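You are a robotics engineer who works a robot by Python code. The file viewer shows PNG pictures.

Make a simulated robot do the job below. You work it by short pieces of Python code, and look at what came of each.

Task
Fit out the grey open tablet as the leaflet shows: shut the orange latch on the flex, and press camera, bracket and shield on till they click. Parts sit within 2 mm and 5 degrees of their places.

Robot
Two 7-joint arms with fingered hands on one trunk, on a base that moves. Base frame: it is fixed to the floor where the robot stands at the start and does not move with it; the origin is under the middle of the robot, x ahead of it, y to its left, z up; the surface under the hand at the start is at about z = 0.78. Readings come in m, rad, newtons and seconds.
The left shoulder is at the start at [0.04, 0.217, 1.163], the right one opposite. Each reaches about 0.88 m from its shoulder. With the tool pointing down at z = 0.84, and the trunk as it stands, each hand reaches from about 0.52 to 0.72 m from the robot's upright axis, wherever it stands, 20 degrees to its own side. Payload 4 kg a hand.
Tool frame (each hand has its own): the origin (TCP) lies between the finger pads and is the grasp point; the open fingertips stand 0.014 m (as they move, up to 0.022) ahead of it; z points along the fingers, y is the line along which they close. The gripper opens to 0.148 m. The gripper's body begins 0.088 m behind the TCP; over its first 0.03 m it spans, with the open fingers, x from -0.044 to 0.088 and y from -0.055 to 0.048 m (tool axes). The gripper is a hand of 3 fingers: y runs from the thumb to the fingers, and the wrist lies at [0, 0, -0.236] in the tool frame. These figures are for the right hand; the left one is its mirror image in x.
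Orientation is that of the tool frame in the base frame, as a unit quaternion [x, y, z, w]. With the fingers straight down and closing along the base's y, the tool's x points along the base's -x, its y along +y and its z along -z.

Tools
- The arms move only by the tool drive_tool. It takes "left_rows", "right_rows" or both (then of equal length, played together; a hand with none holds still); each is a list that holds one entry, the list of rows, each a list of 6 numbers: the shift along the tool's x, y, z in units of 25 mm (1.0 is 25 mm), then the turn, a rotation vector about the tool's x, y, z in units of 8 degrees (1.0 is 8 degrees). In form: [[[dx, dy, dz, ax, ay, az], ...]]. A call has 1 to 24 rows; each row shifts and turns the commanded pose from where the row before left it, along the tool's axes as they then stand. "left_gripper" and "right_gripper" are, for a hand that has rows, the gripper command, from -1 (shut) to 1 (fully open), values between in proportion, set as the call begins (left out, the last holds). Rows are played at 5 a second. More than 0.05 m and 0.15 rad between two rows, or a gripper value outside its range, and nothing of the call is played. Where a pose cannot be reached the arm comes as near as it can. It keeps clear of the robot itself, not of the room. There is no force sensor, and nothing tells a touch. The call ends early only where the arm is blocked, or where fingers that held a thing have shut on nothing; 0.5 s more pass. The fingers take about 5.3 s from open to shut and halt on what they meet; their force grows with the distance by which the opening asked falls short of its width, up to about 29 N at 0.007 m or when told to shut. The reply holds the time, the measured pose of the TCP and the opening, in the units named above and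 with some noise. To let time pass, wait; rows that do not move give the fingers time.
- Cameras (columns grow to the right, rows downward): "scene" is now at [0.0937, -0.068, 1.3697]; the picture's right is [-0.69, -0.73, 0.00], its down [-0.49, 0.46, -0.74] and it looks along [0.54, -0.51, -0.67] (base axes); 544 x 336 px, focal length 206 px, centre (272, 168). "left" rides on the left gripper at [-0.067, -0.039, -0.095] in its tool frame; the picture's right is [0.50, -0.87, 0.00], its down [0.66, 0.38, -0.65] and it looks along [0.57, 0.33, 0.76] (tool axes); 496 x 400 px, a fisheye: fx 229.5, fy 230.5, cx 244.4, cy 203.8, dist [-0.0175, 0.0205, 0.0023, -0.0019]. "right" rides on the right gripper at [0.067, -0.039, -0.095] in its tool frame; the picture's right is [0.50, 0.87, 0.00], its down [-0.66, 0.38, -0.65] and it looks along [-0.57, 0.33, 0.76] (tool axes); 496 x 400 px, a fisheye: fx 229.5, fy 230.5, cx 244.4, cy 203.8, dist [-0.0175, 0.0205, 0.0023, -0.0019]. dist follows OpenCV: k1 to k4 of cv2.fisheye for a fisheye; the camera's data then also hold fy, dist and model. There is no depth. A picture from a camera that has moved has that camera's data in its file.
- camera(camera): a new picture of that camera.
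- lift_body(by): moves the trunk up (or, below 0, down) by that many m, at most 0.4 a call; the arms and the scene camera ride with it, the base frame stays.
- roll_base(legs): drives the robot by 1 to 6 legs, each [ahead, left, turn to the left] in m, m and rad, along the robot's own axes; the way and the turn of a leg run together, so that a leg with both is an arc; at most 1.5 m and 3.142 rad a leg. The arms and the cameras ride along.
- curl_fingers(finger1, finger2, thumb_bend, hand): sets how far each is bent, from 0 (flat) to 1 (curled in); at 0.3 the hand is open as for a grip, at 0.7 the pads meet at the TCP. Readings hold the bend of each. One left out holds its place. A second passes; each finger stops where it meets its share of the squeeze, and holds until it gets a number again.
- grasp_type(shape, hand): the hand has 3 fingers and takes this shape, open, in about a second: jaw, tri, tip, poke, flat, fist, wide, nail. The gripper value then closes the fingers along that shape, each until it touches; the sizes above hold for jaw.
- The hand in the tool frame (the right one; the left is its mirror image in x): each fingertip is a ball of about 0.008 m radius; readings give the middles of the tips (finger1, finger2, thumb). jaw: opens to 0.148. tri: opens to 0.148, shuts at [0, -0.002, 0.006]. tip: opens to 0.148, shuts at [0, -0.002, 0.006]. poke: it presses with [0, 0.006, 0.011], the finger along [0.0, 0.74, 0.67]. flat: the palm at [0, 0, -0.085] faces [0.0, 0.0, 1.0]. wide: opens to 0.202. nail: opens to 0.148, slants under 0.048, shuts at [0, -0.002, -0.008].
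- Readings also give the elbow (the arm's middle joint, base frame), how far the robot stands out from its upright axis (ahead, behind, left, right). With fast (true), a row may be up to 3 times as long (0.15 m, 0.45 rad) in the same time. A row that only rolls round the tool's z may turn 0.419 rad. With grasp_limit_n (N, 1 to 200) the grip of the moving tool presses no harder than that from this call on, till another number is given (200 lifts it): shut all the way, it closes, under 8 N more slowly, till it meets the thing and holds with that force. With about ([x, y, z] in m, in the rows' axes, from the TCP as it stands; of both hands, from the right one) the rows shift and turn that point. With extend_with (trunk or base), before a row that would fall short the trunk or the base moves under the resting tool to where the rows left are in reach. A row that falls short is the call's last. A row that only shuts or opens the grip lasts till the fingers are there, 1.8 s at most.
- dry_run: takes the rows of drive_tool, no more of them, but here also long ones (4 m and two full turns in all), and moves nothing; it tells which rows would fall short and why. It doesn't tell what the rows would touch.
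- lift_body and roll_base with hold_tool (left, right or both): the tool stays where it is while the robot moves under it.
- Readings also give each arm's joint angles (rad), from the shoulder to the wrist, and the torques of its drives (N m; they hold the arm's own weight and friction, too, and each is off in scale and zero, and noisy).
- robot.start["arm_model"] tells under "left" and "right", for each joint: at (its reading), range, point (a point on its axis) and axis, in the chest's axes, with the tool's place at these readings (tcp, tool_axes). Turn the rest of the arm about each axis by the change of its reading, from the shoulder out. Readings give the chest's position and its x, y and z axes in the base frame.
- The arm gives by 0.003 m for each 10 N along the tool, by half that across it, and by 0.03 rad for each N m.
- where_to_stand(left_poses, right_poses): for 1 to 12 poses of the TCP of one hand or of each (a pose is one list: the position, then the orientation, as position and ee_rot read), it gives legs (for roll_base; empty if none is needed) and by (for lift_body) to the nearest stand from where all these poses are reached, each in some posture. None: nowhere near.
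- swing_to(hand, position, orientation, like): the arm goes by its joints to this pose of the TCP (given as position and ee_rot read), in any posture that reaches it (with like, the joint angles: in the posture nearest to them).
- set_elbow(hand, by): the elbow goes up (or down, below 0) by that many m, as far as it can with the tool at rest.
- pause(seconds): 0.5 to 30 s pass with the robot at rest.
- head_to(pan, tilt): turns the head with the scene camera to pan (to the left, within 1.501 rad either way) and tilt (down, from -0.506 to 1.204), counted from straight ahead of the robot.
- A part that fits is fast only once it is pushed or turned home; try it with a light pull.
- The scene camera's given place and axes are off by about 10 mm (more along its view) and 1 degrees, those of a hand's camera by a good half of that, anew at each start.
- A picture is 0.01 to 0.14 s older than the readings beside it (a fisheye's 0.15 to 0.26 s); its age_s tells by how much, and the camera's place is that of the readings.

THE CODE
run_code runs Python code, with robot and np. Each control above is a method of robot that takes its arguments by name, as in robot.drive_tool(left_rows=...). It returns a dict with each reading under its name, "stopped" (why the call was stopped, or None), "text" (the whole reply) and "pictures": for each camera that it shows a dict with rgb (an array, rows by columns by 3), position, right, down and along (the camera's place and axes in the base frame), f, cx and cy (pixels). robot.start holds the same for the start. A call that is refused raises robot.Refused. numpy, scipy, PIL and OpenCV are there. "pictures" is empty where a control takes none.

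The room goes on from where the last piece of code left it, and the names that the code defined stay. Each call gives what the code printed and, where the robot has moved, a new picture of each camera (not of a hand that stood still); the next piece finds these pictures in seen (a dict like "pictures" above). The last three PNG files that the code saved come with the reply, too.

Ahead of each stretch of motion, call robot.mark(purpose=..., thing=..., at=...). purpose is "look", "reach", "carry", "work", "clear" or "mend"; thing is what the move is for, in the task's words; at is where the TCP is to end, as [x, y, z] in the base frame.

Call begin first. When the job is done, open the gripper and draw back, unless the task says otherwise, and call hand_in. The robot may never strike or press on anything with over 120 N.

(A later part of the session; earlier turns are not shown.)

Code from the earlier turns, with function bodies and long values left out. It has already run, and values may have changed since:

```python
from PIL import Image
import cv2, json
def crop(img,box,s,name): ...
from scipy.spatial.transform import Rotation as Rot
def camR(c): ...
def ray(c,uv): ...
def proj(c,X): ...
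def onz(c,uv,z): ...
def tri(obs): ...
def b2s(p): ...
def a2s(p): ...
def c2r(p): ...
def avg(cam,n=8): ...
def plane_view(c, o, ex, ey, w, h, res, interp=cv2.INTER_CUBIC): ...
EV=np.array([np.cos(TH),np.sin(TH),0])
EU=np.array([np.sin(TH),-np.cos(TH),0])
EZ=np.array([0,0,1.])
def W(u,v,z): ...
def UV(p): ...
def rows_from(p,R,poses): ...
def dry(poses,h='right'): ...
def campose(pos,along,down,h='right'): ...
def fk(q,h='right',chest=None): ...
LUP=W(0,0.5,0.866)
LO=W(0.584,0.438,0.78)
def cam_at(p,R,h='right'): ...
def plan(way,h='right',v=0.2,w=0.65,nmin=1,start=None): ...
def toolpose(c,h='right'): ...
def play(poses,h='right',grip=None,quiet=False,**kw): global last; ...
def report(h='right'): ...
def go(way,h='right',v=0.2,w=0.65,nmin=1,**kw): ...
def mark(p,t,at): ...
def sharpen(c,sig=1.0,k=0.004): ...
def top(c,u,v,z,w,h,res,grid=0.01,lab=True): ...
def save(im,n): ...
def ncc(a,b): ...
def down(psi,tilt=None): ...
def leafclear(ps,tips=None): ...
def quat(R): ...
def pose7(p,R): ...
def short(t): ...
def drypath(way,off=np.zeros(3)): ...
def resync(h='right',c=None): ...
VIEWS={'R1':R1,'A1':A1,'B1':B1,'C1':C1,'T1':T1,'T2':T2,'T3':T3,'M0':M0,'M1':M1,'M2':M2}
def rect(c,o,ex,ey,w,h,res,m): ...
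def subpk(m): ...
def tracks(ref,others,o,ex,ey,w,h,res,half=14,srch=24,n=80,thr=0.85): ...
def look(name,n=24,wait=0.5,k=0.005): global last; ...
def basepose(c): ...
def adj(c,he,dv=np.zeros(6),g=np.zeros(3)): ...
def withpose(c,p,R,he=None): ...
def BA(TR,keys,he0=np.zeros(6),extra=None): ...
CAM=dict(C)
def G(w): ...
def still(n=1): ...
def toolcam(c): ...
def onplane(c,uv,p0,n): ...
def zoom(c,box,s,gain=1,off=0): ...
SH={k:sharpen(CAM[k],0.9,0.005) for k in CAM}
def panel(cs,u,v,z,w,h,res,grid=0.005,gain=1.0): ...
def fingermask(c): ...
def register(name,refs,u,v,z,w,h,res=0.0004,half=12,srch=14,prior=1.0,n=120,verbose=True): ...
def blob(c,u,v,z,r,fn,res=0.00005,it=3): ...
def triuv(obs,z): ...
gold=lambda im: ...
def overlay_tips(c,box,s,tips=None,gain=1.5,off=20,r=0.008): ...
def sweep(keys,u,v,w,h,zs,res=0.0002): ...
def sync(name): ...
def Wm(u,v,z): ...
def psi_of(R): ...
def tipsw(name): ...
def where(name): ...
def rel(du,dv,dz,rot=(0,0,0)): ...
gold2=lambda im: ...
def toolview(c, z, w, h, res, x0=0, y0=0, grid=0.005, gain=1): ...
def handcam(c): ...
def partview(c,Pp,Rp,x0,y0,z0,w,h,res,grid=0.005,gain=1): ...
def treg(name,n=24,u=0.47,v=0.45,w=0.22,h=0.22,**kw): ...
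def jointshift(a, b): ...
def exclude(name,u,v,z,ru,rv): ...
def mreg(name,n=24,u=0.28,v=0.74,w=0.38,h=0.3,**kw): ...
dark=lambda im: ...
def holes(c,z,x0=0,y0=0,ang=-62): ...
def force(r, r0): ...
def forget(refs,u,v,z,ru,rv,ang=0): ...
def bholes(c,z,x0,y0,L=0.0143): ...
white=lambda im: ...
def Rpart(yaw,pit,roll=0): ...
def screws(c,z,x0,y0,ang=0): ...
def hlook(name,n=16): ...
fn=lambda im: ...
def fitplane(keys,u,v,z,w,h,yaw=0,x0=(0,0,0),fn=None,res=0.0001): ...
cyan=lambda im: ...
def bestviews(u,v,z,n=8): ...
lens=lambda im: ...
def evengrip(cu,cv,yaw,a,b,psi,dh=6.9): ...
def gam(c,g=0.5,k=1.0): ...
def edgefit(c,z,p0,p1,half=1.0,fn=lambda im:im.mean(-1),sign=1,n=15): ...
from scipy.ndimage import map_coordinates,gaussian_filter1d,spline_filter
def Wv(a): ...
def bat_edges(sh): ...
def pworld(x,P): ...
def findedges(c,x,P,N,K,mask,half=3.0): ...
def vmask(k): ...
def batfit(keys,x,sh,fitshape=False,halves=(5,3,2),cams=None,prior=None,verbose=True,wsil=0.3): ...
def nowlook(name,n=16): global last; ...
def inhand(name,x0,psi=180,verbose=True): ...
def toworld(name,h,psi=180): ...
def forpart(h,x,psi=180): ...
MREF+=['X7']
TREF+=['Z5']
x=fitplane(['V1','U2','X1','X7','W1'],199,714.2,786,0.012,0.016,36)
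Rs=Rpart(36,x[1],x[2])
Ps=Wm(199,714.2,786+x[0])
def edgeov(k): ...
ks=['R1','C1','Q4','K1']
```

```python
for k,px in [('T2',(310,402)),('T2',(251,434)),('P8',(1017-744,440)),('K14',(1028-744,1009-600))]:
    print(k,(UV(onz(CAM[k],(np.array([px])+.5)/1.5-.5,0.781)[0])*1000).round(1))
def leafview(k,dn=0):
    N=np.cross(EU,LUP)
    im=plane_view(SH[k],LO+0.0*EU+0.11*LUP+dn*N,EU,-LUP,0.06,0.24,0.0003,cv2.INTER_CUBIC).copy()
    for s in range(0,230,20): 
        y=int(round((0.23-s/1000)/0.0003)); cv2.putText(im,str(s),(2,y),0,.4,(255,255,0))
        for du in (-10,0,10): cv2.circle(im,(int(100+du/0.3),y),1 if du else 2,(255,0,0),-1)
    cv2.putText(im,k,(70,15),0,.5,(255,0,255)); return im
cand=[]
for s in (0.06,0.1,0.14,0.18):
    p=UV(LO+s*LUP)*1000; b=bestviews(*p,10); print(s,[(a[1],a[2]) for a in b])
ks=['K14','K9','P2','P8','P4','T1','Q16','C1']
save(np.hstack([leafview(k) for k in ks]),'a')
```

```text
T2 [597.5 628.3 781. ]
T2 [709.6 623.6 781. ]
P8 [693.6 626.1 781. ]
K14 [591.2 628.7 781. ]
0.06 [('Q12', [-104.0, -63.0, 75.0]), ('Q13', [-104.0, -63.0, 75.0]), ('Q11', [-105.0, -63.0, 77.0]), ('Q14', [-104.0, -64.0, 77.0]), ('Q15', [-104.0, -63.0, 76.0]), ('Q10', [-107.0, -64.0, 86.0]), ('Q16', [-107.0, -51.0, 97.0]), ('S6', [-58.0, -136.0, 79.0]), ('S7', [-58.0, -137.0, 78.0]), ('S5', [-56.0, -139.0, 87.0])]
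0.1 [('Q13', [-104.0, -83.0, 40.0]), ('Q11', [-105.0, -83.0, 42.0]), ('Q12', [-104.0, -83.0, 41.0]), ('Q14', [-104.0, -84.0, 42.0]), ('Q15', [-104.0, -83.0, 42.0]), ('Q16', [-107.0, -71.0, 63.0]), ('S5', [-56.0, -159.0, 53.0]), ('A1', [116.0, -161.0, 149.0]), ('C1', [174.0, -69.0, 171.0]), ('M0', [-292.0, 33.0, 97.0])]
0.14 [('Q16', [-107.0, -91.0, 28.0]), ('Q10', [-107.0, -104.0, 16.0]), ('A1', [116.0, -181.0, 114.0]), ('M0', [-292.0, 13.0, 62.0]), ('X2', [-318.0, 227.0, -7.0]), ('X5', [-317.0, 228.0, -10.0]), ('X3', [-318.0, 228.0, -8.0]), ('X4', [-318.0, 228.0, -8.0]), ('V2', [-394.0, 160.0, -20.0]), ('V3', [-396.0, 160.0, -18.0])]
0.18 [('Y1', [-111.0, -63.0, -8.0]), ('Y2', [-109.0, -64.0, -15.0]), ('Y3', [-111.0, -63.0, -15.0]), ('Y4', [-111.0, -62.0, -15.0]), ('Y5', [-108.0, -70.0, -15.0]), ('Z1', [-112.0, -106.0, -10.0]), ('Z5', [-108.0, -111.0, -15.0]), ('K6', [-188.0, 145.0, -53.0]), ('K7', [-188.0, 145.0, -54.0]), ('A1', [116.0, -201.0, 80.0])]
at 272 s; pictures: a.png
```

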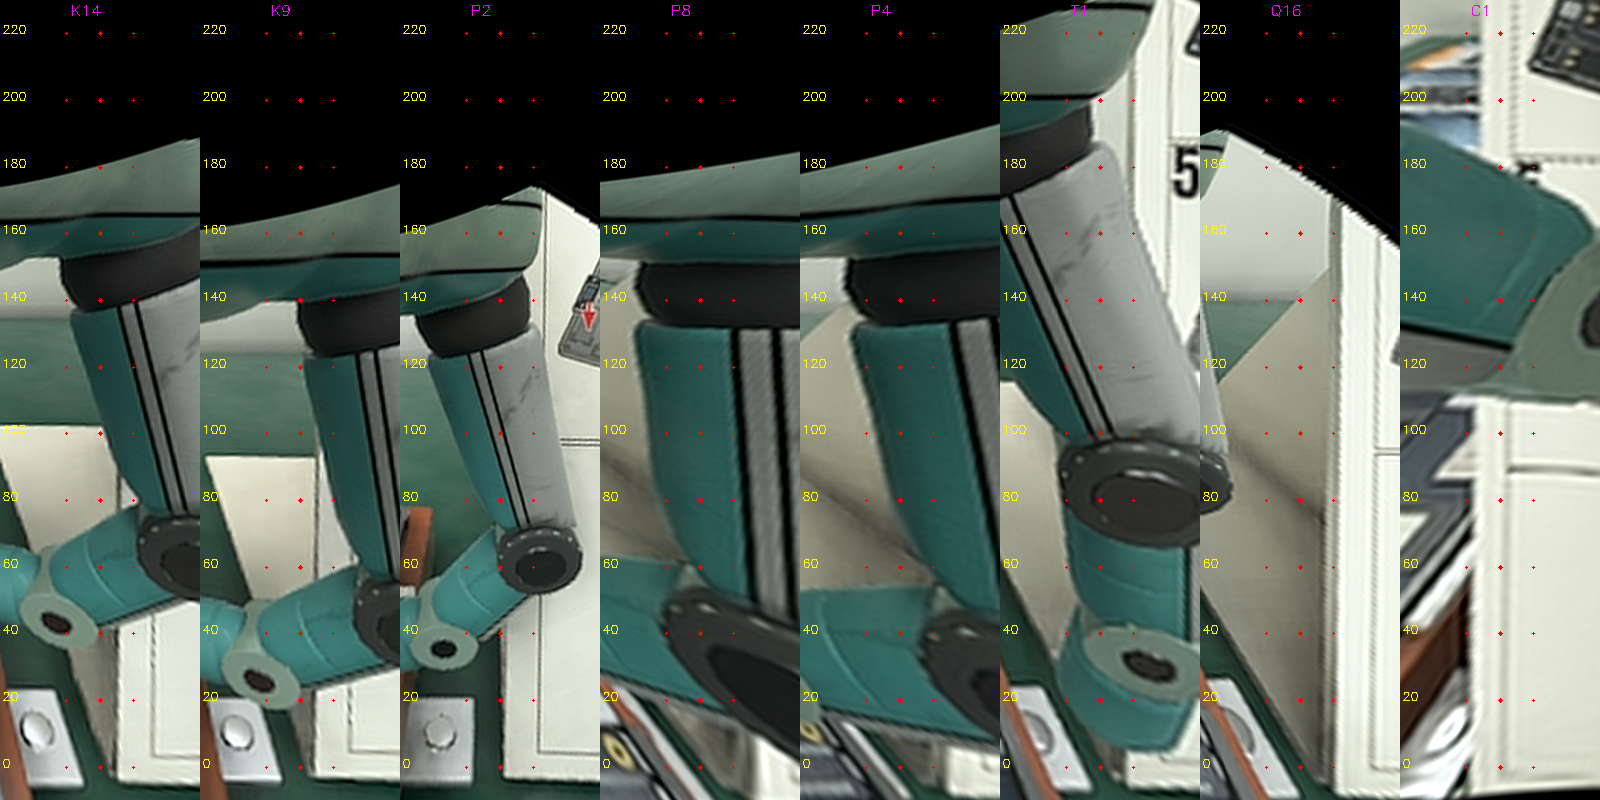

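```python
def hub(k,px,side,xf,r=5):
    im=CAM[k]['rgbf'].mean(-1); x,y=px
    if r:
        for _ in range(3):
            yy,xx=np.mgrid[int(y)-r:int(y)+r+1,int(x)-r:int(x)+r+1]; w=np.clip(np.percentile(im[yy,xx],60)-im[yy,xx],0,None); x=(w*xx).sum()/w.sum(); y=(w*yy).sum()/w.sum()
    ct=toolcam(CAM[k]); d=ray(ct,np.array([[x,y]],float))[0]
    rad=np.array([0,-1,0.]) if side=='t' else np.array([0.866,0.5,0]); nrm=np.array([1.,0,0]) if side=='t' else np.array([0.5,-0.866,0])
    s=(xf-ct['position']@nrm)/(d@nrm); X=ct['position']+s*d; return np.round([X@rad*1000,X[2]*1000],1)
for k,side,kn,di in [('T2','t',(81,197),(96,141)),('T2','f',(402,196),(388,141)),('X7','t',(93,201),(156,166)),('X7','f',(384,196),(337,156)),('Y1','f',(365,198),(314,164)),('Y1','t',(98,201),(161,168)),('W4','t',(114,198),(181,177))]:
    t=np.array(VIEWS[k].get('rd',{'right_fingertips':[[.071,.041,.006]]*3})['right_fingertips'])[2 if side=='t' else 0]*1000
    a=hub(k,kn,side,0.0105,0); b=hub(k,di,side,0.0085); tip=np.array([np.hypot(*t[:2]),t[2]]).round(1)
    print(k,side,'knuckle',a,'distal',b,'tip',tip,'len',np.linalg.norm(a-b).round(1),np.linalg.norm(b-tip).round(1))
def wallview(k,u=546.3,gain=1.6):
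    c=dict(SH[k]); c['rgbf']=c['rgbf']*gain
    im=plane_view(c,Wm(u,507.5,809),EV,-EZ,0.05,0.022,0.00005,cv2.INTER_CUBIC).copy()
    for z in range(800,820,2):
        y=int((820-z)/0.05); cv2.putText(im,str(z),(2,y+4),0,.4,(255,255,0))
        for v in range(485,533,5): cv2.circle(im,(int((v-482.5)/0.05),y),1,(255,0,255),-1)
    for v in range(485,533,5): cv2.putText(im,str(v),(int((v-482.5)/0.05)-12,12),0,.4,(255,255,0))
    return im
save(np.vstack([wallview(k) for k in ['P1','P2','P3']]),'a')
sc=robot.camera(camera='scene')['pictures']['scene']; Image.fromarray(sc['rgb']).resize((1088,672)).save('b.png')
```

```text
T2 t knuckle [ 65.  -49.6] distal [ 78.1 -16.6] tip [82.1  5.8] len 35.5 22.8
T2 f knuckle [ 65.6 -50.2] distal [ 77.5 -16.8] tip [81.4  6.5] len 35.5 23.6
X7 t knuckle [ 60.5 -49. ] distal [ 47.5 -16. ] tip [41.4  5.7] len 35.5 22.5
X7 f knuckle [ 60.3 -47. ] distal [ 53.9 -12.6] tip [40.3  5.7] len 35.0 22.8
Y1 f knuckle [ 54.3 -44.3] distal [ 42.7 -11. ] tip [25.5  5.8] len 35.3 24.0
Y1 t knuckle [ 58.9 -48.1] distal [ 44.8 -15.1] tip [38.3  5.9] len 35.9 22.0
W4 t knuckle [ 54.6 -44. ] distal [ 34.7 -15.2] tip [14.1 -8.7] len 35.0 21.6
at 272 s; pictures: a.png, b.png
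```

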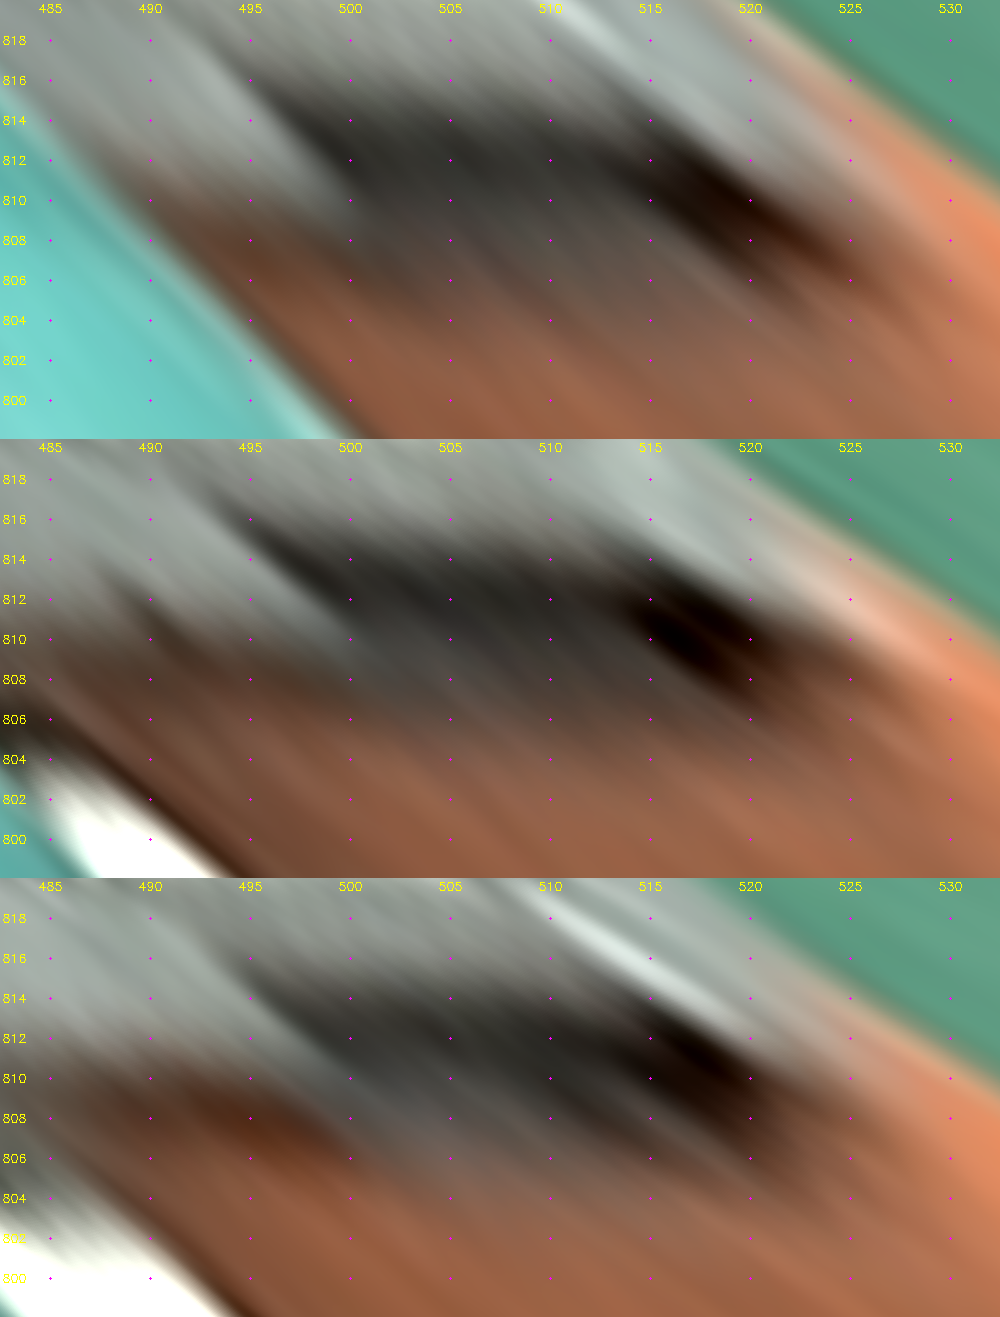

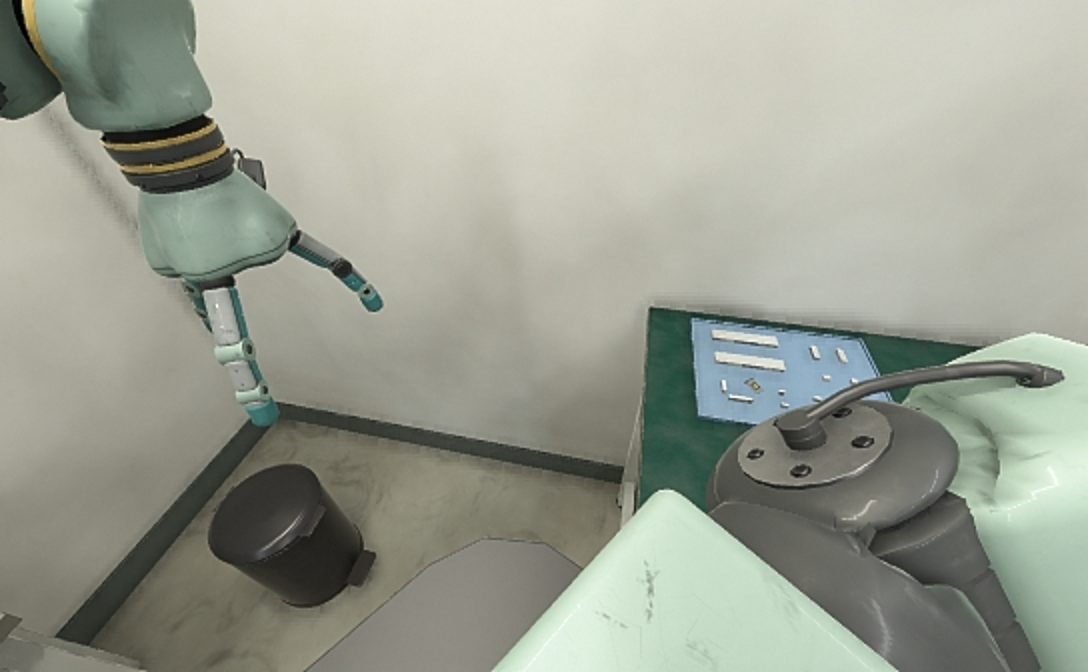

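```python
def fjoints(r,thumb):
    if thumb:
        rs=[0,8,19,38.3,41.4,82]; kn=[39,44,50,58.9,60.5,65]; da=[48,40,30,17,15.5,-10]
    else:
        rs=[0,8,19,25.5,40.3,82]; kn=[39,44,50.5,54.3,60.3,65.6]; da=[58,54,49,46,37,-10]
    k=np.interp(r,rs,kn); a=np.radians(np.interp(r,rs,da)); kz=-85+np.sqrt(46**2-(k-33)**2)
    return np.array([[33,-85],[k,kz],[r+22.7*np.sin(a),5.8-22.7*np.cos(a)],[r,5.8]])
FD=np.array([[0.866,0.5,0],[-0.866,0.5,0],[0,-1,0]])
def handpts(rs):
    P=[];Rd=[];nm=[]
    for i,r in enumerate(rs):
        J=fjoints(r,i==2); J3=J[:,:1]*FD[i]+J[:,1:]*[0,0,1]
        for j,(ra,rb) in enumerate([(12,12),(11,9.5),(9,8)]):
            for t in np.linspace(0,1,9): P.append(J3[j]*(1-t)+J3[j+1]*t); Rd.append(ra*(1-t)+rb*t); nm.append('f%d.%d'%(i,j))
    for z,rr in [(-88,43),(-100,43),(-115,43),(-133,43),(-160,40),(-200,50),(-240,55),(-280,55)]:
        for a in np.radians(np.arange(0,360,15)): P.append([rr*np.cos(a),rr*np.sin(a),z]); Rd.append(5); nm.append('palm%d'%z)
    P.append([73,-42,-104]); Rd.append(17); nm.append('cam')
    return np.array(P),np.array(Rd),nm
def leafd(X):
    q=X-[586,429.5,780]; s=q[:,1]*0.5+q[:,2]*0.866; n=-q[:,1]*0.866+q[:,2]*0.5
    return np.sqrt(np.minimum(q[:,0],0)**2+(s-np.clip(s,0,320))**2+(n-np.clip(n,-4,0))**2)
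def boxd(X,lo,hi): return np.linalg.norm(X-np.clip(X,lo,hi),axis=1)
def clear(p,R,rs):
    P,Rd,nm=handpts(rs); X=UV(p+R.apply(P/1000))*1000
    a=leafd(X)-Rd; b=np.minimum(boxd(X,[291,360,780],[546.3,529,813.0]),boxd(X,[548,460,780],[554,482,809.6]))-Rd
    return round(a.min(),1),nm[a.argmin()],round(b.min(),1),nm[b.argmin()]
def pinch_r(phi,span=32.0):
    a=np.radians(phi); return span*np.sin(np.radians(30)+a)/np.sin(np.radians(120)),span*np.sin(np.radians(30)-a)/np.sin(np.radians(120))
def pinchpose(mid,theta,phi,yaw=0,span=32.0):
    rA,rB=pinch_r(phi,span); m=(rA*FD[0]+rB*FD[1])/2+[0,0,5.8]
    R=Rot.from_rotvec(EZ*np.radians(yaw))*down(90+phi,(0,-theta,0)); return Wm(*mid)-R.apply(m/1000),R
for phi in (0,10,16):
  for rt in (8,19):
    for th in (30,35,40,45,50):
        rA,rB=pinch_r(phi); p,R=pinchpose([574.3,507.5,815.6],th,phi)
        dep=max([d for d in np.arange(-1,26,0.5) if clear(*pinchpose([572.9-d,507.5,815.6],th,phi),(rA,rB,rt))[2]>0])
        print(phi,rt,th,clear(p,R,(rA,rB,rt))[:2],'depth',dep,'cam',(UV(p+R.apply([0.067,-0.039,-0.095]))*1000).round())
```

```text
0 8 30 (np.float64(-5.8), 'f2.0') depth 13.5 cam [566. 440. 927.]
0 8 35 (np.float64(-3.6), 'f2.0') depth 11.0 cam [556. 440. 926.]
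0 8 40 (np.float64(-1.4), 'f2.0') depth 5.5 cam [546. 440. 924.]
0 8 45 (np.float64(0.5), 'f2.0') depth 3.5 cam [537. 440. 921.]
Traceback (most recent call last):
  File "code146", line 36, in <module>
    dep=max([d for d in np.arange(-1,26,0.5) if clear(*pinchpose([572.9-d,507.5,815.6],th,phi),(rA,rB,rt))[2]>0])
ValueError: max() iterable argument is empty
at 272 s; pictures: none, as the robot has not moved
```

```python
for phi in (8,12,16,20):
  for rt in (0,8,19):
    for th in (30,35,40,45,50,55):
        rA,rB=pinch_r(phi); p,R=pinchpose([574.3,507.5,815.6],th,phi)
        dep=max([-9]+[d for d in np.arange(-1,26,0.5) if clear(*pinchpose([572.9-d,507.5,815.6],th,phi),(rA,rB,rt))[2]>0])
        print(phi,round(rA,1),round(rB,1),rt,th,*clear(p,R,(rA,rB,rt))[:2],'depth',dep,clear(*pinchpose([572.9-dep-1,507.5,815.6],th,phi),(rA,rB,rt))[3],'cam',(UV(p+R.apply([0.067,-0.039,-0.095]))*1000).round())
```

```text
8 22.7 13.8 0 30 3.9 f2.0 depth 12.0 f1.2 cam [573. 452. 931.]
8 22.7 13.8 0 35 7.4 f2.0 depth 10.5 f1.2 cam [563. 452. 931.]
8 22.7 13.8 0 40 10.2 f2.0 depth 8.5 f1.2 cam [553. 452. 929.]
8 22.7 13.8 0 45 12.5 f2.0 depth 7.0 f1.2 cam [543. 452. 927.]
8 22.7 13.8 0 50 15.4 f2.0 depth 5.0 f0.1 cam [533. 452. 924.]
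8 22.7 13.8 0 55 19.3 f2.0 depth 1.0 f0.1 cam [524. 452. 920.]
8 22.7 13.8 8 30 2.6 f2.0 depth 12.0 f1.2 cam [573. 452. 931.]
8 22.7 13.8 8 35 5.6 f2.0 depth 10.5 f1.2 cam [563. 452. 931.]
8 22.7 13.8 8 40 8.1 f2.0 depth 8.5 f1.2 cam [553. 452. 929.]
8 22.7 13.8 8 45 10.0 f2.0 depth 7.0 f1.2 cam [543. 452. 927.]
8 22.7 13.8 8 50 12.7 f2.0 depth 5.0 f0.1 cam [533. 452. 924.]
8 22.7 13.8 8 55 16.7 f2.0 depth 1.0 f0.1 cam [524. 452. 920.]
8 22.7 13.8 19 30 1.2 f2.0 depth 12.0 f1.2 cam [573. 452. 931.]
8 22.7 13.8 19 35 3.6 f2.0 depth 10.5 f1.2 cam [563. 452. 931.]
8 22.7 13.8 19 40 5.8 f2.0 depth 8.5 f1.2 cam [553. 452. 929.]
8 22.7 13.8 19 45 7.2 f2.0 depth 7.0 f1.2 cam [543. 452. 927.]
8 22.7 13.8 19 50 9.6 f2.0 depth 5.0 f0.1 cam [533. 452. 924.]
8 22.7 13.8 19 55 13.8 f2.0 depth 1.0 f0.1 cam [524. 452. 920.]
12 24.7 11.4 0 30 8.2 f2.0 depth 10.5 f1.2 cam [576. 458. 933.]
12 24.7 11.4 0 35 11.9 f2.0 depth 8.5 f1.2 cam [565. 458. 932.]
12 24.7 11.4 0 40 15.0 f2.0 depth 6.5 f1.2 cam [555. 458. 931.]
12 24.7 11.4 0 45 17.4 f2.0 depth 4.5 f1.1 cam [545. 458. 929.]
12 24.7 11.4 0 50 20.0 f2.0 depth 3.0 f1.1 cam [535. 458. 926.]
12 24.7 11.4 0 55 22.1 f0.2 depth 2.5 f1.1 cam [526. 458. 922.]
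12 24.7 11.4 8 30 7.1 f2.0 depth 10.5 f1.2 cam [576. 458. 933.]
12 24.7 11.4 8 35 10.4 f2.0 depth 8.5 f1.2 cam [565. 458. 932.]
12 24.7 11.4 8 40 13.2 f2.0 depth 6.5 f1.2 cam [555. 458. 931.]
12 24.7 11.4 8 45 15.3 f2.0 depth 4.5 f1.1 cam [545. 458. 929.]
12 24.7 11.4 8 50 17.7 f2.0 depth 3.0 f1.1 cam [535. 458. 926.]
12 24.7 11.4 8 55 21.2 f2.0 depth 2.5 f1.1 cam [526. 458. 922.]
12 24.7 11.4 19 30 5.9 f2.0 depth 10.5 f1.2 cam [576. 458. 933.]
12 24.7 11.4 19 35 8.7 f2.0 depth 8.5 f1.2 cam [565. 458. 932.]
12 24.7 11.4 19 40 11.1 f2.0 depth 6.5 f1.2 cam [555. 458. 931.]
12 24.7 11.4 19 45 12.9 f2.0 depth 4.5 f1.1 cam [545. 458. 929.]
12 24.7 11.4 19 50 15.0 f2.0 depth 3.0 f1.1 cam [535. 458. 926.]
12 24.7 11.4 19 55 18.6 f2.0 depth 2.5 f1.1 cam [526. 458. 922.]
16 26.6 8.9 0 30 10.9 palm-88 depth 8.5 f1.2 cam [578. 464. 934.]
16 26.6 8.9 0 35 16.7 f2.0 depth 6.0 f1.2 cam [568. 464. 934.]
16 26.6 8.9 0 40 18.9 f0.1 depth 3.0 f1.1 cam [557. 464. 933.]
16 26.6 8.9 0 45 19.8 f0.1 depth 2.0 f1.1 cam [547. 464. 931.]
16 26.6 8.9 0 50 20.7 f0.1 depth 0.0 f1.1 cam [537. 464. 928.]
16 26.6 8.9 0 55 21.5 f0.2 depth -1.0 f1.1 cam [528. 464. 925.]
16 26.6 8.9 8 30 10.9 palm-88 depth 8.5 f1.2 cam [578. 464. 934.]
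16 26.6 8.9 8 35 15.5 f2.0 depth 6.0 f1.2 cam [568. 464. 934.]
16 26.6 8.9 8 40 18.4 f2.0 depth 3.0 f1.1 cam [557. 464. 933.]
16 26.6 8.9 8 45 19.8 f0.1 depth 2.0 f1.1 cam [547. 464. 931.]
16 26.6 8.9 8 50 20.7 f0.1 depth 0.0 f1.1 cam [537. 464. 928.]
16 26.6 8.9 8 55 21.5 f0.2 depth -1.0 f1.1 cam [528. 464. 925.]
16 26.6 8.9 19 30 10.9 f2.0 depth 8.5 f1.2 cam [578. 464. 934.]
16 26.6 8.9 19 35 14.1 f2.0 depth 6.0 f1.2 cam [568. 464. 934.]
16 26.6 8.9 19 40 16.6 f2.0 depth 3.0 f1.1 cam [557. 464. 933.]
16 26.6 8.9 19 45 18.7 f2.0 depth 2.0 f1.1 cam [547. 464. 931.]
16 26.6 8.9 19 50 20.7 f0.1 depth 0.0 f1.1 cam [537. 464. 928.]
16 26.6 8.9 19 55 21.5 f0.2 depth -1.0 f1.1 cam [528. 464. 925.]
20 28.3 6.4 0 30 12.7 palm-88 depth 5.5 f1.2 cam [580. 470. 935.]
20 28.3 6.4 0 35 16.9 f0.1 depth 2.5 f1.1 cam [569. 470. 935.]
20 28.3 6.4 0 40 18.0 f0.1 depth 1.0 f1.1 cam [559. 470. 934.]
20 28.3 6.4 0 45 19.1 f0.1 depth -9 f1.1 cam [549. 470. 932.]
20 28.3 6.4 0 50 20.1 f0.1 depth -9 f1.1 cam [539. 470. 930.]
20 28.3 6.4 0 55 21.0 f0.1 depth -9 f1.1 cam [529. 470. 926.]
20 28.3 6.4 8 30 12.7 palm-88 depth 5.5 f1.2 cam [580. 470. 935.]
20 28.3 6.4 8 35 16.9 f0.1 depth 2.5 f1.1 cam [569. 470. 935.]
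20 28.3 6.4 8 40 18.0 f0.1 depth 1.0 f1.1 cam [559. 470. 934.]
20 28.3 6.4 8 45 19.1 f0.1 depth -9 f1.1 cam [549. 470. 932.]
20 28.3 6.4 8 50 20.1 f0.1 depth -9 f1.1 cam [539. 470. 930.]
20 28.3 6.4 8 55 21.0 f0.1 depth -9 f1.1 cam [529. 470. 926.]
20 28.3 6.4 19 30 12.7 palm-88 depth 5.5 f1.2 cam [580. 470. 935.]
20 28.3 6.4 19 35 16.9 f0.1 depth 2.5 f1.1 cam [569. 470. 935.]
20 28.3 6.4 19 40 18.0 f0.1 depth 1.0 f1.1 cam [559. 470. 934.]
20 28.3 6.4 19 45 19.1 f0.1 depth -9 f1.1 cam [549. 470. 932.]
20 28.3 6.4 19 50 20.1 f0.1 depth -9 f1.1 cam [539. 470. 930.]
20 28.3 6.4 19 55 21.0 f0.1 depth -9 f1.1 cam [529. 470. 926.]
at 272 s; pictures: none, as the robot has not moved
```

```python
sync('Z5')
for tl in (0,12,22):
    R=down(180,(0,tl,0)); cp=UV(R.apply([0.067,-0.039,-0.095]))*1000
    z=831+tl*0.3; cz=z+cp[2]; cv=429.5+(0.5*(cz-780)-54)/0.866; p=Wm(615-cp[0],cv-cp[1],z)
    c=withpose(CAM['Z5'],p,R); print(tl,(UV(p)*1000).round(),(UV(c['position'])*1000).round(),proj(c,[Wm(546,498,809),Wm(546,517,809)]).round().tolist(),clear(p,R,(25,25,44)),short(dry(plan([rel(0,1,12),(p,R)]))))
pk=pinchpose([190.5,725.7,792],32,12,yaw=126.4); ins=pinchpose([574.3,507.5,815.6],32,12)
print(UV(pk[0]),UV(ins[0]))
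up=lambda P,dz,du=0,dv=0:(P[0]+Wm(du,dv,dz),P[1])
print(short(dry([rel(0,0,40),up(pk,60),pk,up(pk,60),up(ins,30,-100),up(ins,10),ins,up(ins,0,-12)])))
print(clear(*pk,(25,11,12)))
```

```text
0 [548. 412. 831.] [618. 450. 929.] [[116.0, 123.0], [91.0, 113.0]] (np.float64(27.8), 'f2.0', np.float64(4.2), 'f1.2') every row is in reach
12 [530. 405. 835.] [618. 443. 915.] [[115.0, 84.0], [89.0, 74.0]] (np.float64(38.1), 'f2.0', np.float64(3.9), 'f0.2') every row is in reach
22 [517. 398. 838.] [619. 435. 902.] [[106.0, 55.0], [79.0, 46.0]] (np.float64(37.5), 'cam', np.float64(3.1), 'f0.2') every row is in reach
[0.1824 0.724  0.801 ] [0.5777 0.515  0.8246]
every row is in reach
(np.float64(260.3), 'palm-280', np.float64(136.0), 'palm-133')
at 272 s; pictures: scene
```

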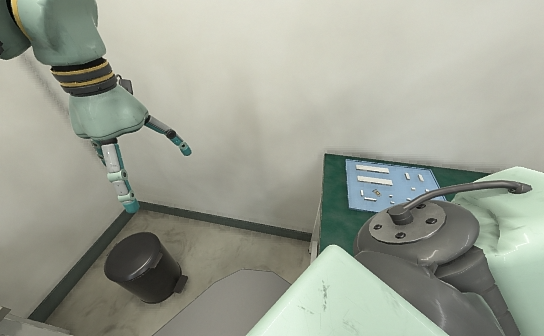

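```python
R=down(178,(0,14,0)); cp=UV(R.apply([0.067,-0.039,-0.095]))*1000
z=838; cz=z+cp[2]; cv=429.5+(0.5*(cz-780)-57)/0.866; p=Wm(612-cp[0],cv-cp[1],z)
mark('look','SIM slot',p)
ps=plan([rel(3,1,13),(p,R)],v=0.15)
print(min(clear(a,b,(25,25,44))[0] for a,b in ps),[clear(a,b,(25,25,44))[2] for a,b in ps])
play(ps)
treg('Z6',48,u=0.47,v=0.45,w=0.2,h=0.2)
save(np.vstack([wallview('Z6',gain=1.8),panel(['Z6'],0.535,0.508,0.8114,0.06,0.045,0.00006,gain=1.4)]),'a')
Image.fromarray(np.clip(SH['Z6']['rgbf'],0,255).astype(np.uint8)).resize((992,800)).save('c.png')
print(UV(CAM['Z6']['position']))
```

```text
41.2 [np.float64(8.3), np.float64(9.0), np.float64(9.6), np.float64(7.9), np.float64(6.8), np.float64(6.2)]
t 274.1 cmd [0.5227 0.4042 0.838 ] err mm [ 0.7 -1.2 -1. ] deg [ 0.23 -0.26 -0.17] open 0.0458 q [1.131, 2.538, -2.505, 1.344, -0.66, 1.042, -1.309]
Z6 meas [ 1.  -1.  -1.2  5.6 -5.8 -3.1] cam [ 0.4  1.2 -0.8  1.3 -0.4 -2. ] open 0.0458
Z6 n 58 med px 0.14 corr [-0.5 -1.1 -0.1 -1.1 -0.2 -3.2] vs cmd [ 0.2 -1.  -1.1  2.3 -3.3 -5.7]
Z6 TCP [523.  403.2 836.9] psi 177.7 z [-0.239  0.004 -0.971] tips [[22.0, 11.9, 4.1], [-21.2, 13.4, 4.4], [0.2, -44.7, 6.2]] tq [-13.93, 6.41, 2.78, -2.72, -0.03, 0.03, 0.07]
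Traceback (most recent call last):
  File "code149", line 8, in <module>
    save(np.vstack([wallview('Z6',gain=1.8),panel(['Z6'],0.535,0.508,0.8114,0.06,0.045,0.00006,gain=1.4)]),'a')
         ~~~~~~~~~^^^^^^^^^^^^^^^^^^^^^^^^^^^^^^^^^^^^^^^^^^^^^^^^^^^^^^^^^^^^^^^^^^^^^^^^^^^^^^^^^^^^^^^^
ValueError: all the input array dimensions except for the concatenation axis must match exactly, but along dimension 1, the array at index 0 has size 1000 and the array at index 1 has size 999
at 275 s; pictures: scene, right
```

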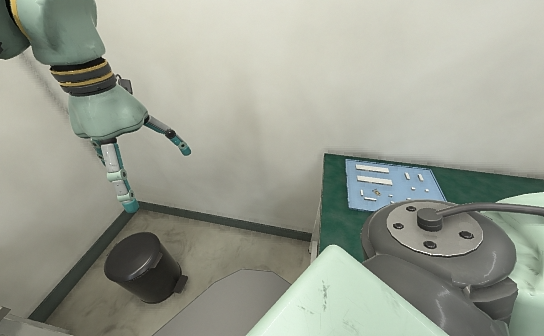

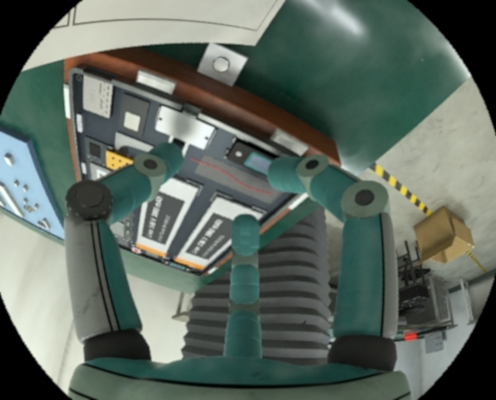

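```python
print(UV(CAM['Z6']['position']))
register('Z6',['P2','K14','P8','P4','T1','T2','Q16','K9','P3'],0.515,0.49,0.8095,0.09,0.10,res=0.0002,half=14,srch=14,n=200)
print(UV(CAM['Z6']['position']))
save(wallview('Z6',gain=1.8),'a'); save(panel(['Z6','K14'],0.535,0.508,0.8128,0.045,0.045,0.00006,gain=1.5),'b')
save(zoom(SH['Z6'],np.array([55,50,165,125]),12,1.7,0),'c')
```

```text
[0.6156 0.4373 0.9147]
Z6 n 34 med px 0.11 corr [ 0.1 -1.2  0.   0.   1.  -0.8] vs cmd [ 0.8 -1.1 -0.9  3.4 -2.2 -3.4]
[0.6161 0.4373 0.9148]
at 275 s; pictures: a.png, b.png, c.png
```

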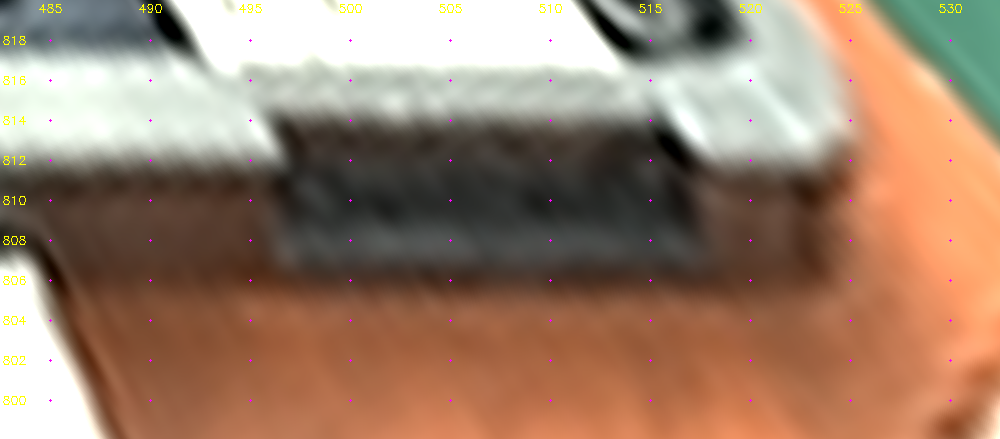

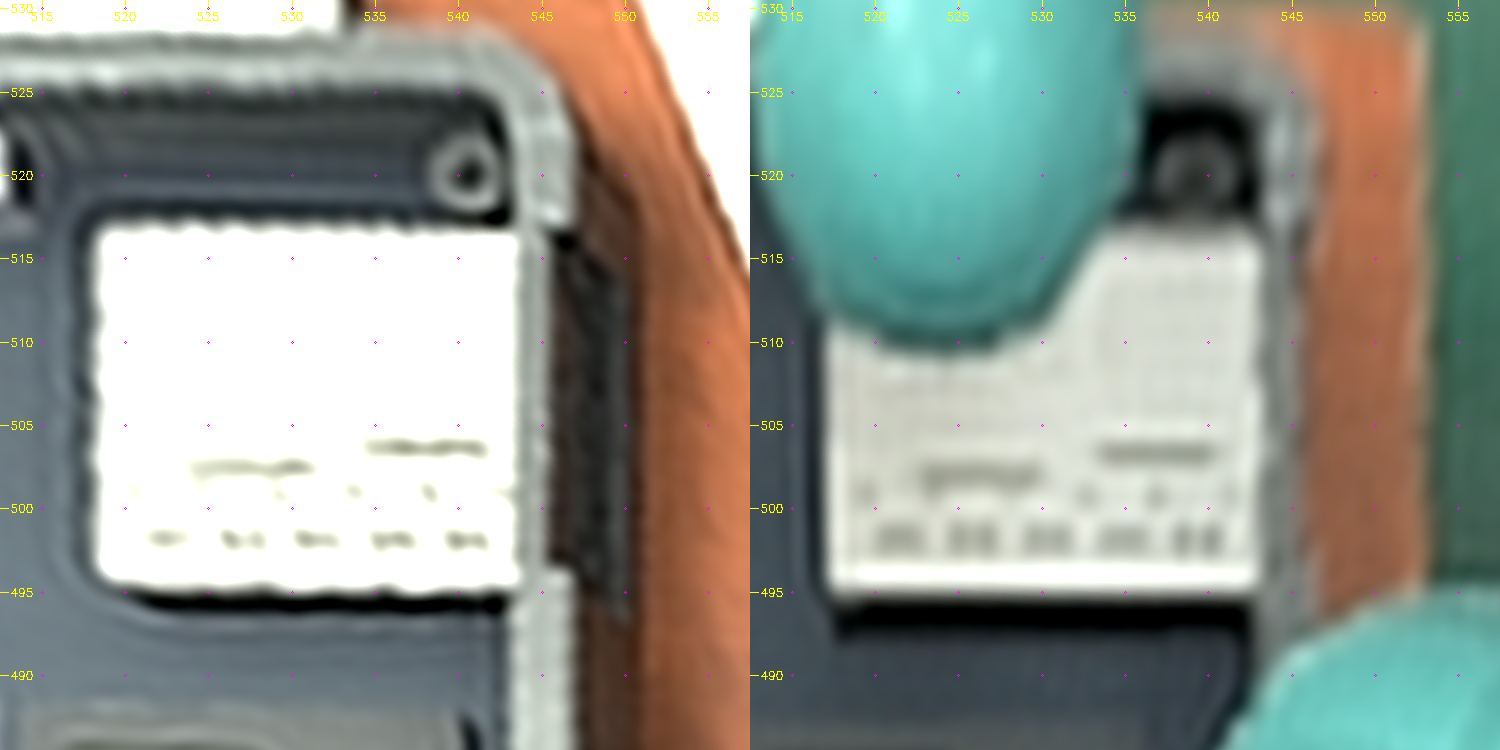

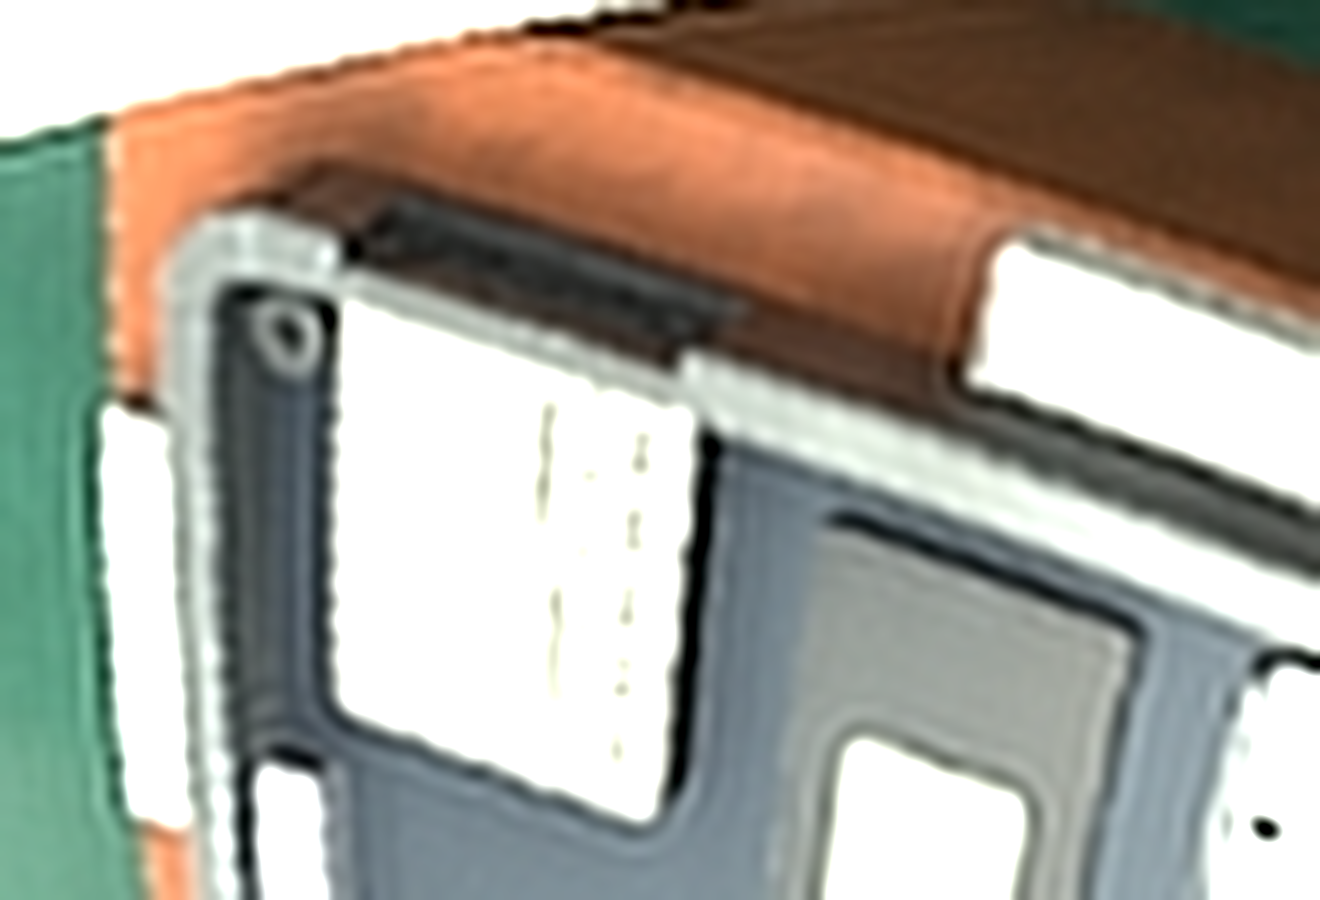

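```python
def profile(c,P0,dA,dB,As,Bs):
    im=c['rgbf'].astype(float); X=np.array([np.array(P0)+a*np.array(dA)+b*np.array(dB) for a in As for b in Bs]); q=proj(c,Wv(X))
    return np.stack([map_coordinates(im[...,i],[q[:,1],q[:,0]],order=3) for i in range(3)],-1).reshape(len(As),len(Bs),3).mean(1)
def plot(xs,curves,ymax=160,Wd=1400,H=420,step=1):
    im=np.full((H,Wd,3),255,np.uint8); X=lambda x:((np.array(x)-xs[0])/(xs[-1]-xs[0])*(Wd-1)).astype(int)
    for x in np.arange(np.ceil(min(xs)),max(xs),step): cv2.line(im,(int(X(x)),0),(int(X(x)),H),(220,220,220)); cv2.putText(im,'%g'%x,(int(X(x))-12,12),0,.4,(0,0,0))
    for y,col in curves: cv2.polylines(im,[np.c_[X(xs),(H-1-np.clip(y,0,ymax)/ymax*(H-1))].astype(np.int32)],False,col,1,cv2.LINE_AA)
    return im
zs=np.arange(802,819,0.05); RGB=[(255,0,0),(0,160,0),(0,0,255)]
ims=[]
for c,v0,hw in [(CAM['Z6'],506.5,7),(SH['Z6'],506.5,7),(SH['Z6'],490,3)]:
    pr=profile(c,(546.3,v0,0),(0,0,1),(0.0044,1,0),zs,np.arange(-hw,hw,0.1)); ims.append(plot(zs,[(pr[:,i],RGB[i]) for i in range(3)],150,H=350))
    ims.append(np.repeat(cv2.resize(np.clip(pr[None]*3,0,255).astype(np.uint8),(1400,1)),40,0))
save(np.vstack(ims),'a')
print(sweep(['Z6','K14','P2','P8'],0.533,0.503,0.014,0.006,np.arange(0.809,0.814,0.0001),0.0001),sweep(['Z6','K14'],0.530,0.501,0.022,0.009,np.arange(0.809,0.814,0.0001),0.0001))
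print('floor',sweep(['Z6','K14','K9'],0.530,0.476,0.02,0.02,np.arange(0.805,0.812,0.0001),0.0001))
```

```text
(np.float64(0.8121), np.float64(0.676)) (np.float64(0.8092), np.float64(0.823))
floor (np.float64(0.8096), np.float64(0.431))
at 275 s; pictures: a.png
```

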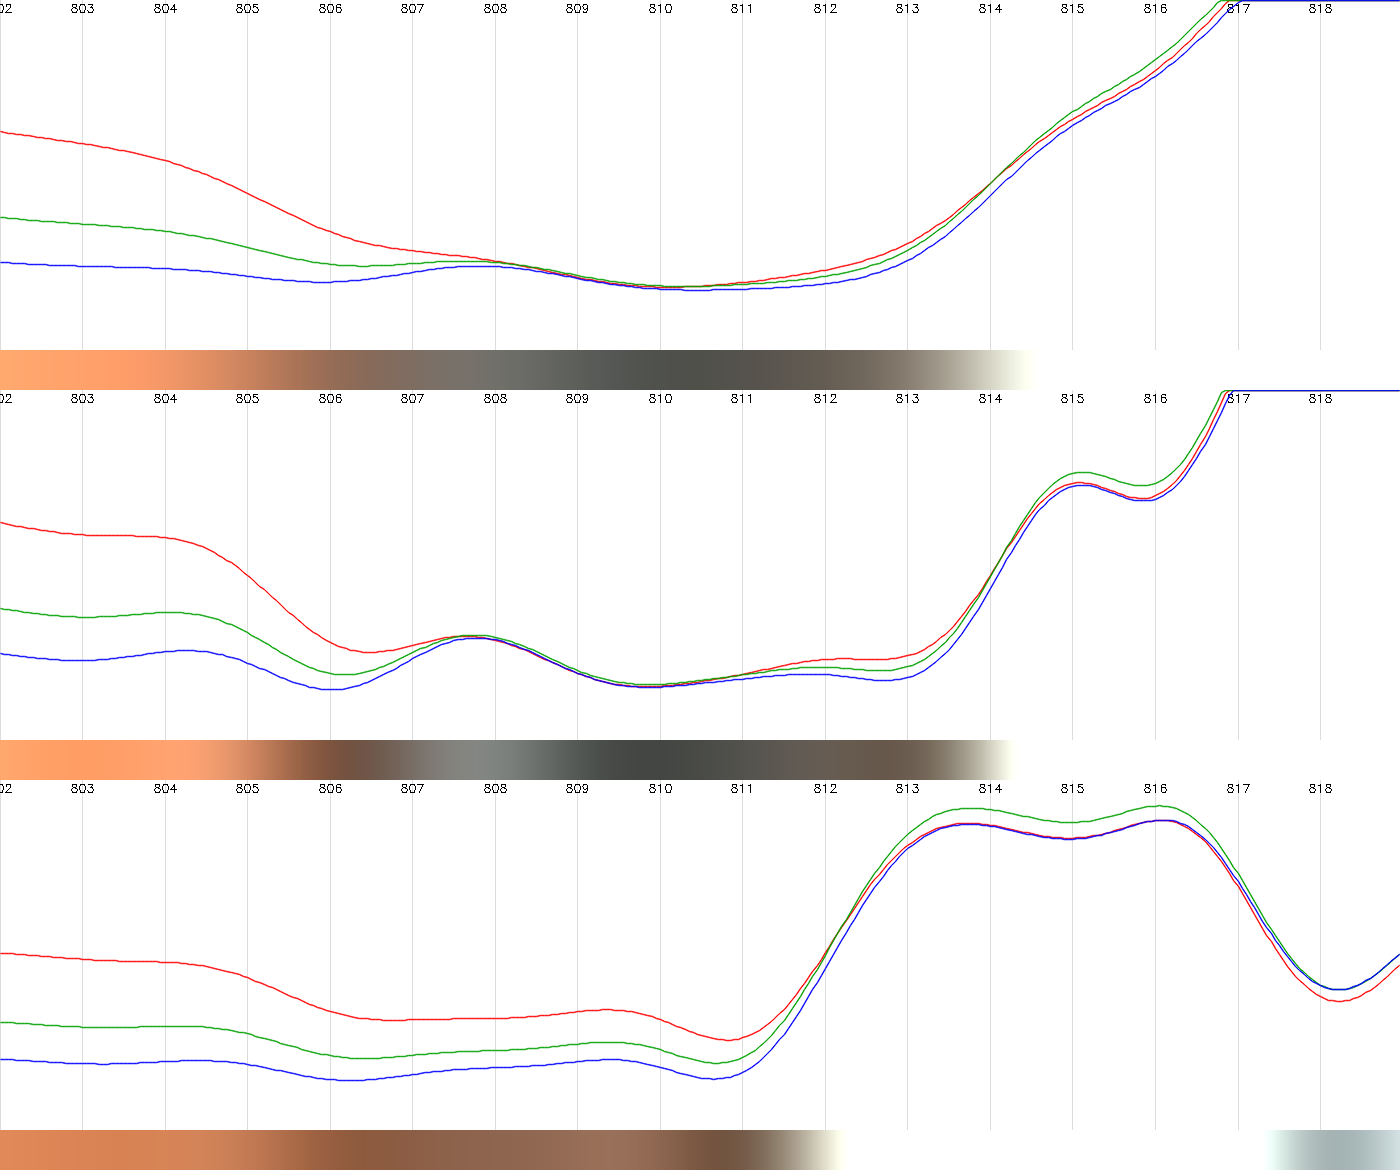

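```python
TREF+=['Z6']; sync('Z6')
def BD(r): return float(0.3+(82-r)/185)
def pinchpose2(mid,theta,phi,yaw,span): return pinchpose(mid,theta,phi,yaw,span)
SY=36.4; FP=np.array([199,714.2])+14.2*np.array([-np.sin(np.radians(SY)),np.cos(np.radians(SY))]); print(FP,pinch_r(11,33))
pk=pinchpose([*FP,792],32,11,yaw=90+SY,span=33)
mark('reach','SIM tray',pk[0])
ps=plan([(Wm(470,430,856),down(181,(3,14,0))),(Wm(215,695,842),pk[1]),up(pk,13)],v=0.22)
print(len(ps),short(dry(ps)),min(clear(a,b,(29,12,44))[0] for a,b in ps),min(clear(a,b,(29,12,44))[2] for a,b in ps))
play(ps,grasp_limit_n=6)
last=robot.curl_fingers(finger1=BD(29),finger2=BD(12.4),thumb_bend=BD(13),hand='right')
forget(['Y6'],195.5,835.2,795,85,24); MREF+=['Y6']
mreg('Z7',32,u=0.24,v=0.72,w=0.34,h=0.3); print(tipsw('Z7').round(1),last['right_bend'])
Image.fromarray(np.clip(SH['Z7']['rgbf'],0,255).astype(np.uint8)).resize((992,800)).save('c.png')
save(overlay_tips(SH['Z7'],np.array([170,130,330,290]),6,gain=1.2,off=0),'a')
```

```text
[190.5735 725.6295] (np.float64(24.999206561468952), np.float64(12.405812866616996))
13 every row is in reach 35.5 10.9
t 277.7 cmd [0.1826 0.7245 0.8142] err mm [-0.5  1.6 -0.1] deg [-0.21 -0.09  0.06] open 0.0458 q [0.705, 2.014, -1.785, 1.902, -0.531, -0.087, -0.997]
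Z7 meas [-0.5  1.6 -0.3 -3.7 -1.5  1. ] cam [-2.4  1.4  1.1 -6.9  2.   0.6] open 0.0328
Z7 n 17 med px 0.12 corr [ 0.7 -0.7 -0.5  0.5 -1.8  2.2] vs cmd [-0.7  0.7 -0.1 -4.8 -1.6  3. ]
Z7 TCP [181.8 725.2 814.1] psi -130.6 z [-0.314  0.422 -0.851] tips [[24.6, 14.9, 4.7], [-13.4, 7.9, 6.3], [-0.2, -24.4, 8.1]] tq [-1.03, 14.65, 3.88, -0.53, -0.18, -0.41, 0.05]
[[207.  736.5 804.8]
 [175.7 713.9 803.3]
 [163.3 742.1 819.8]] [0.58, 0.66, 0.63]
at 279 s; pictures: scene, right, c.png, a.png
```

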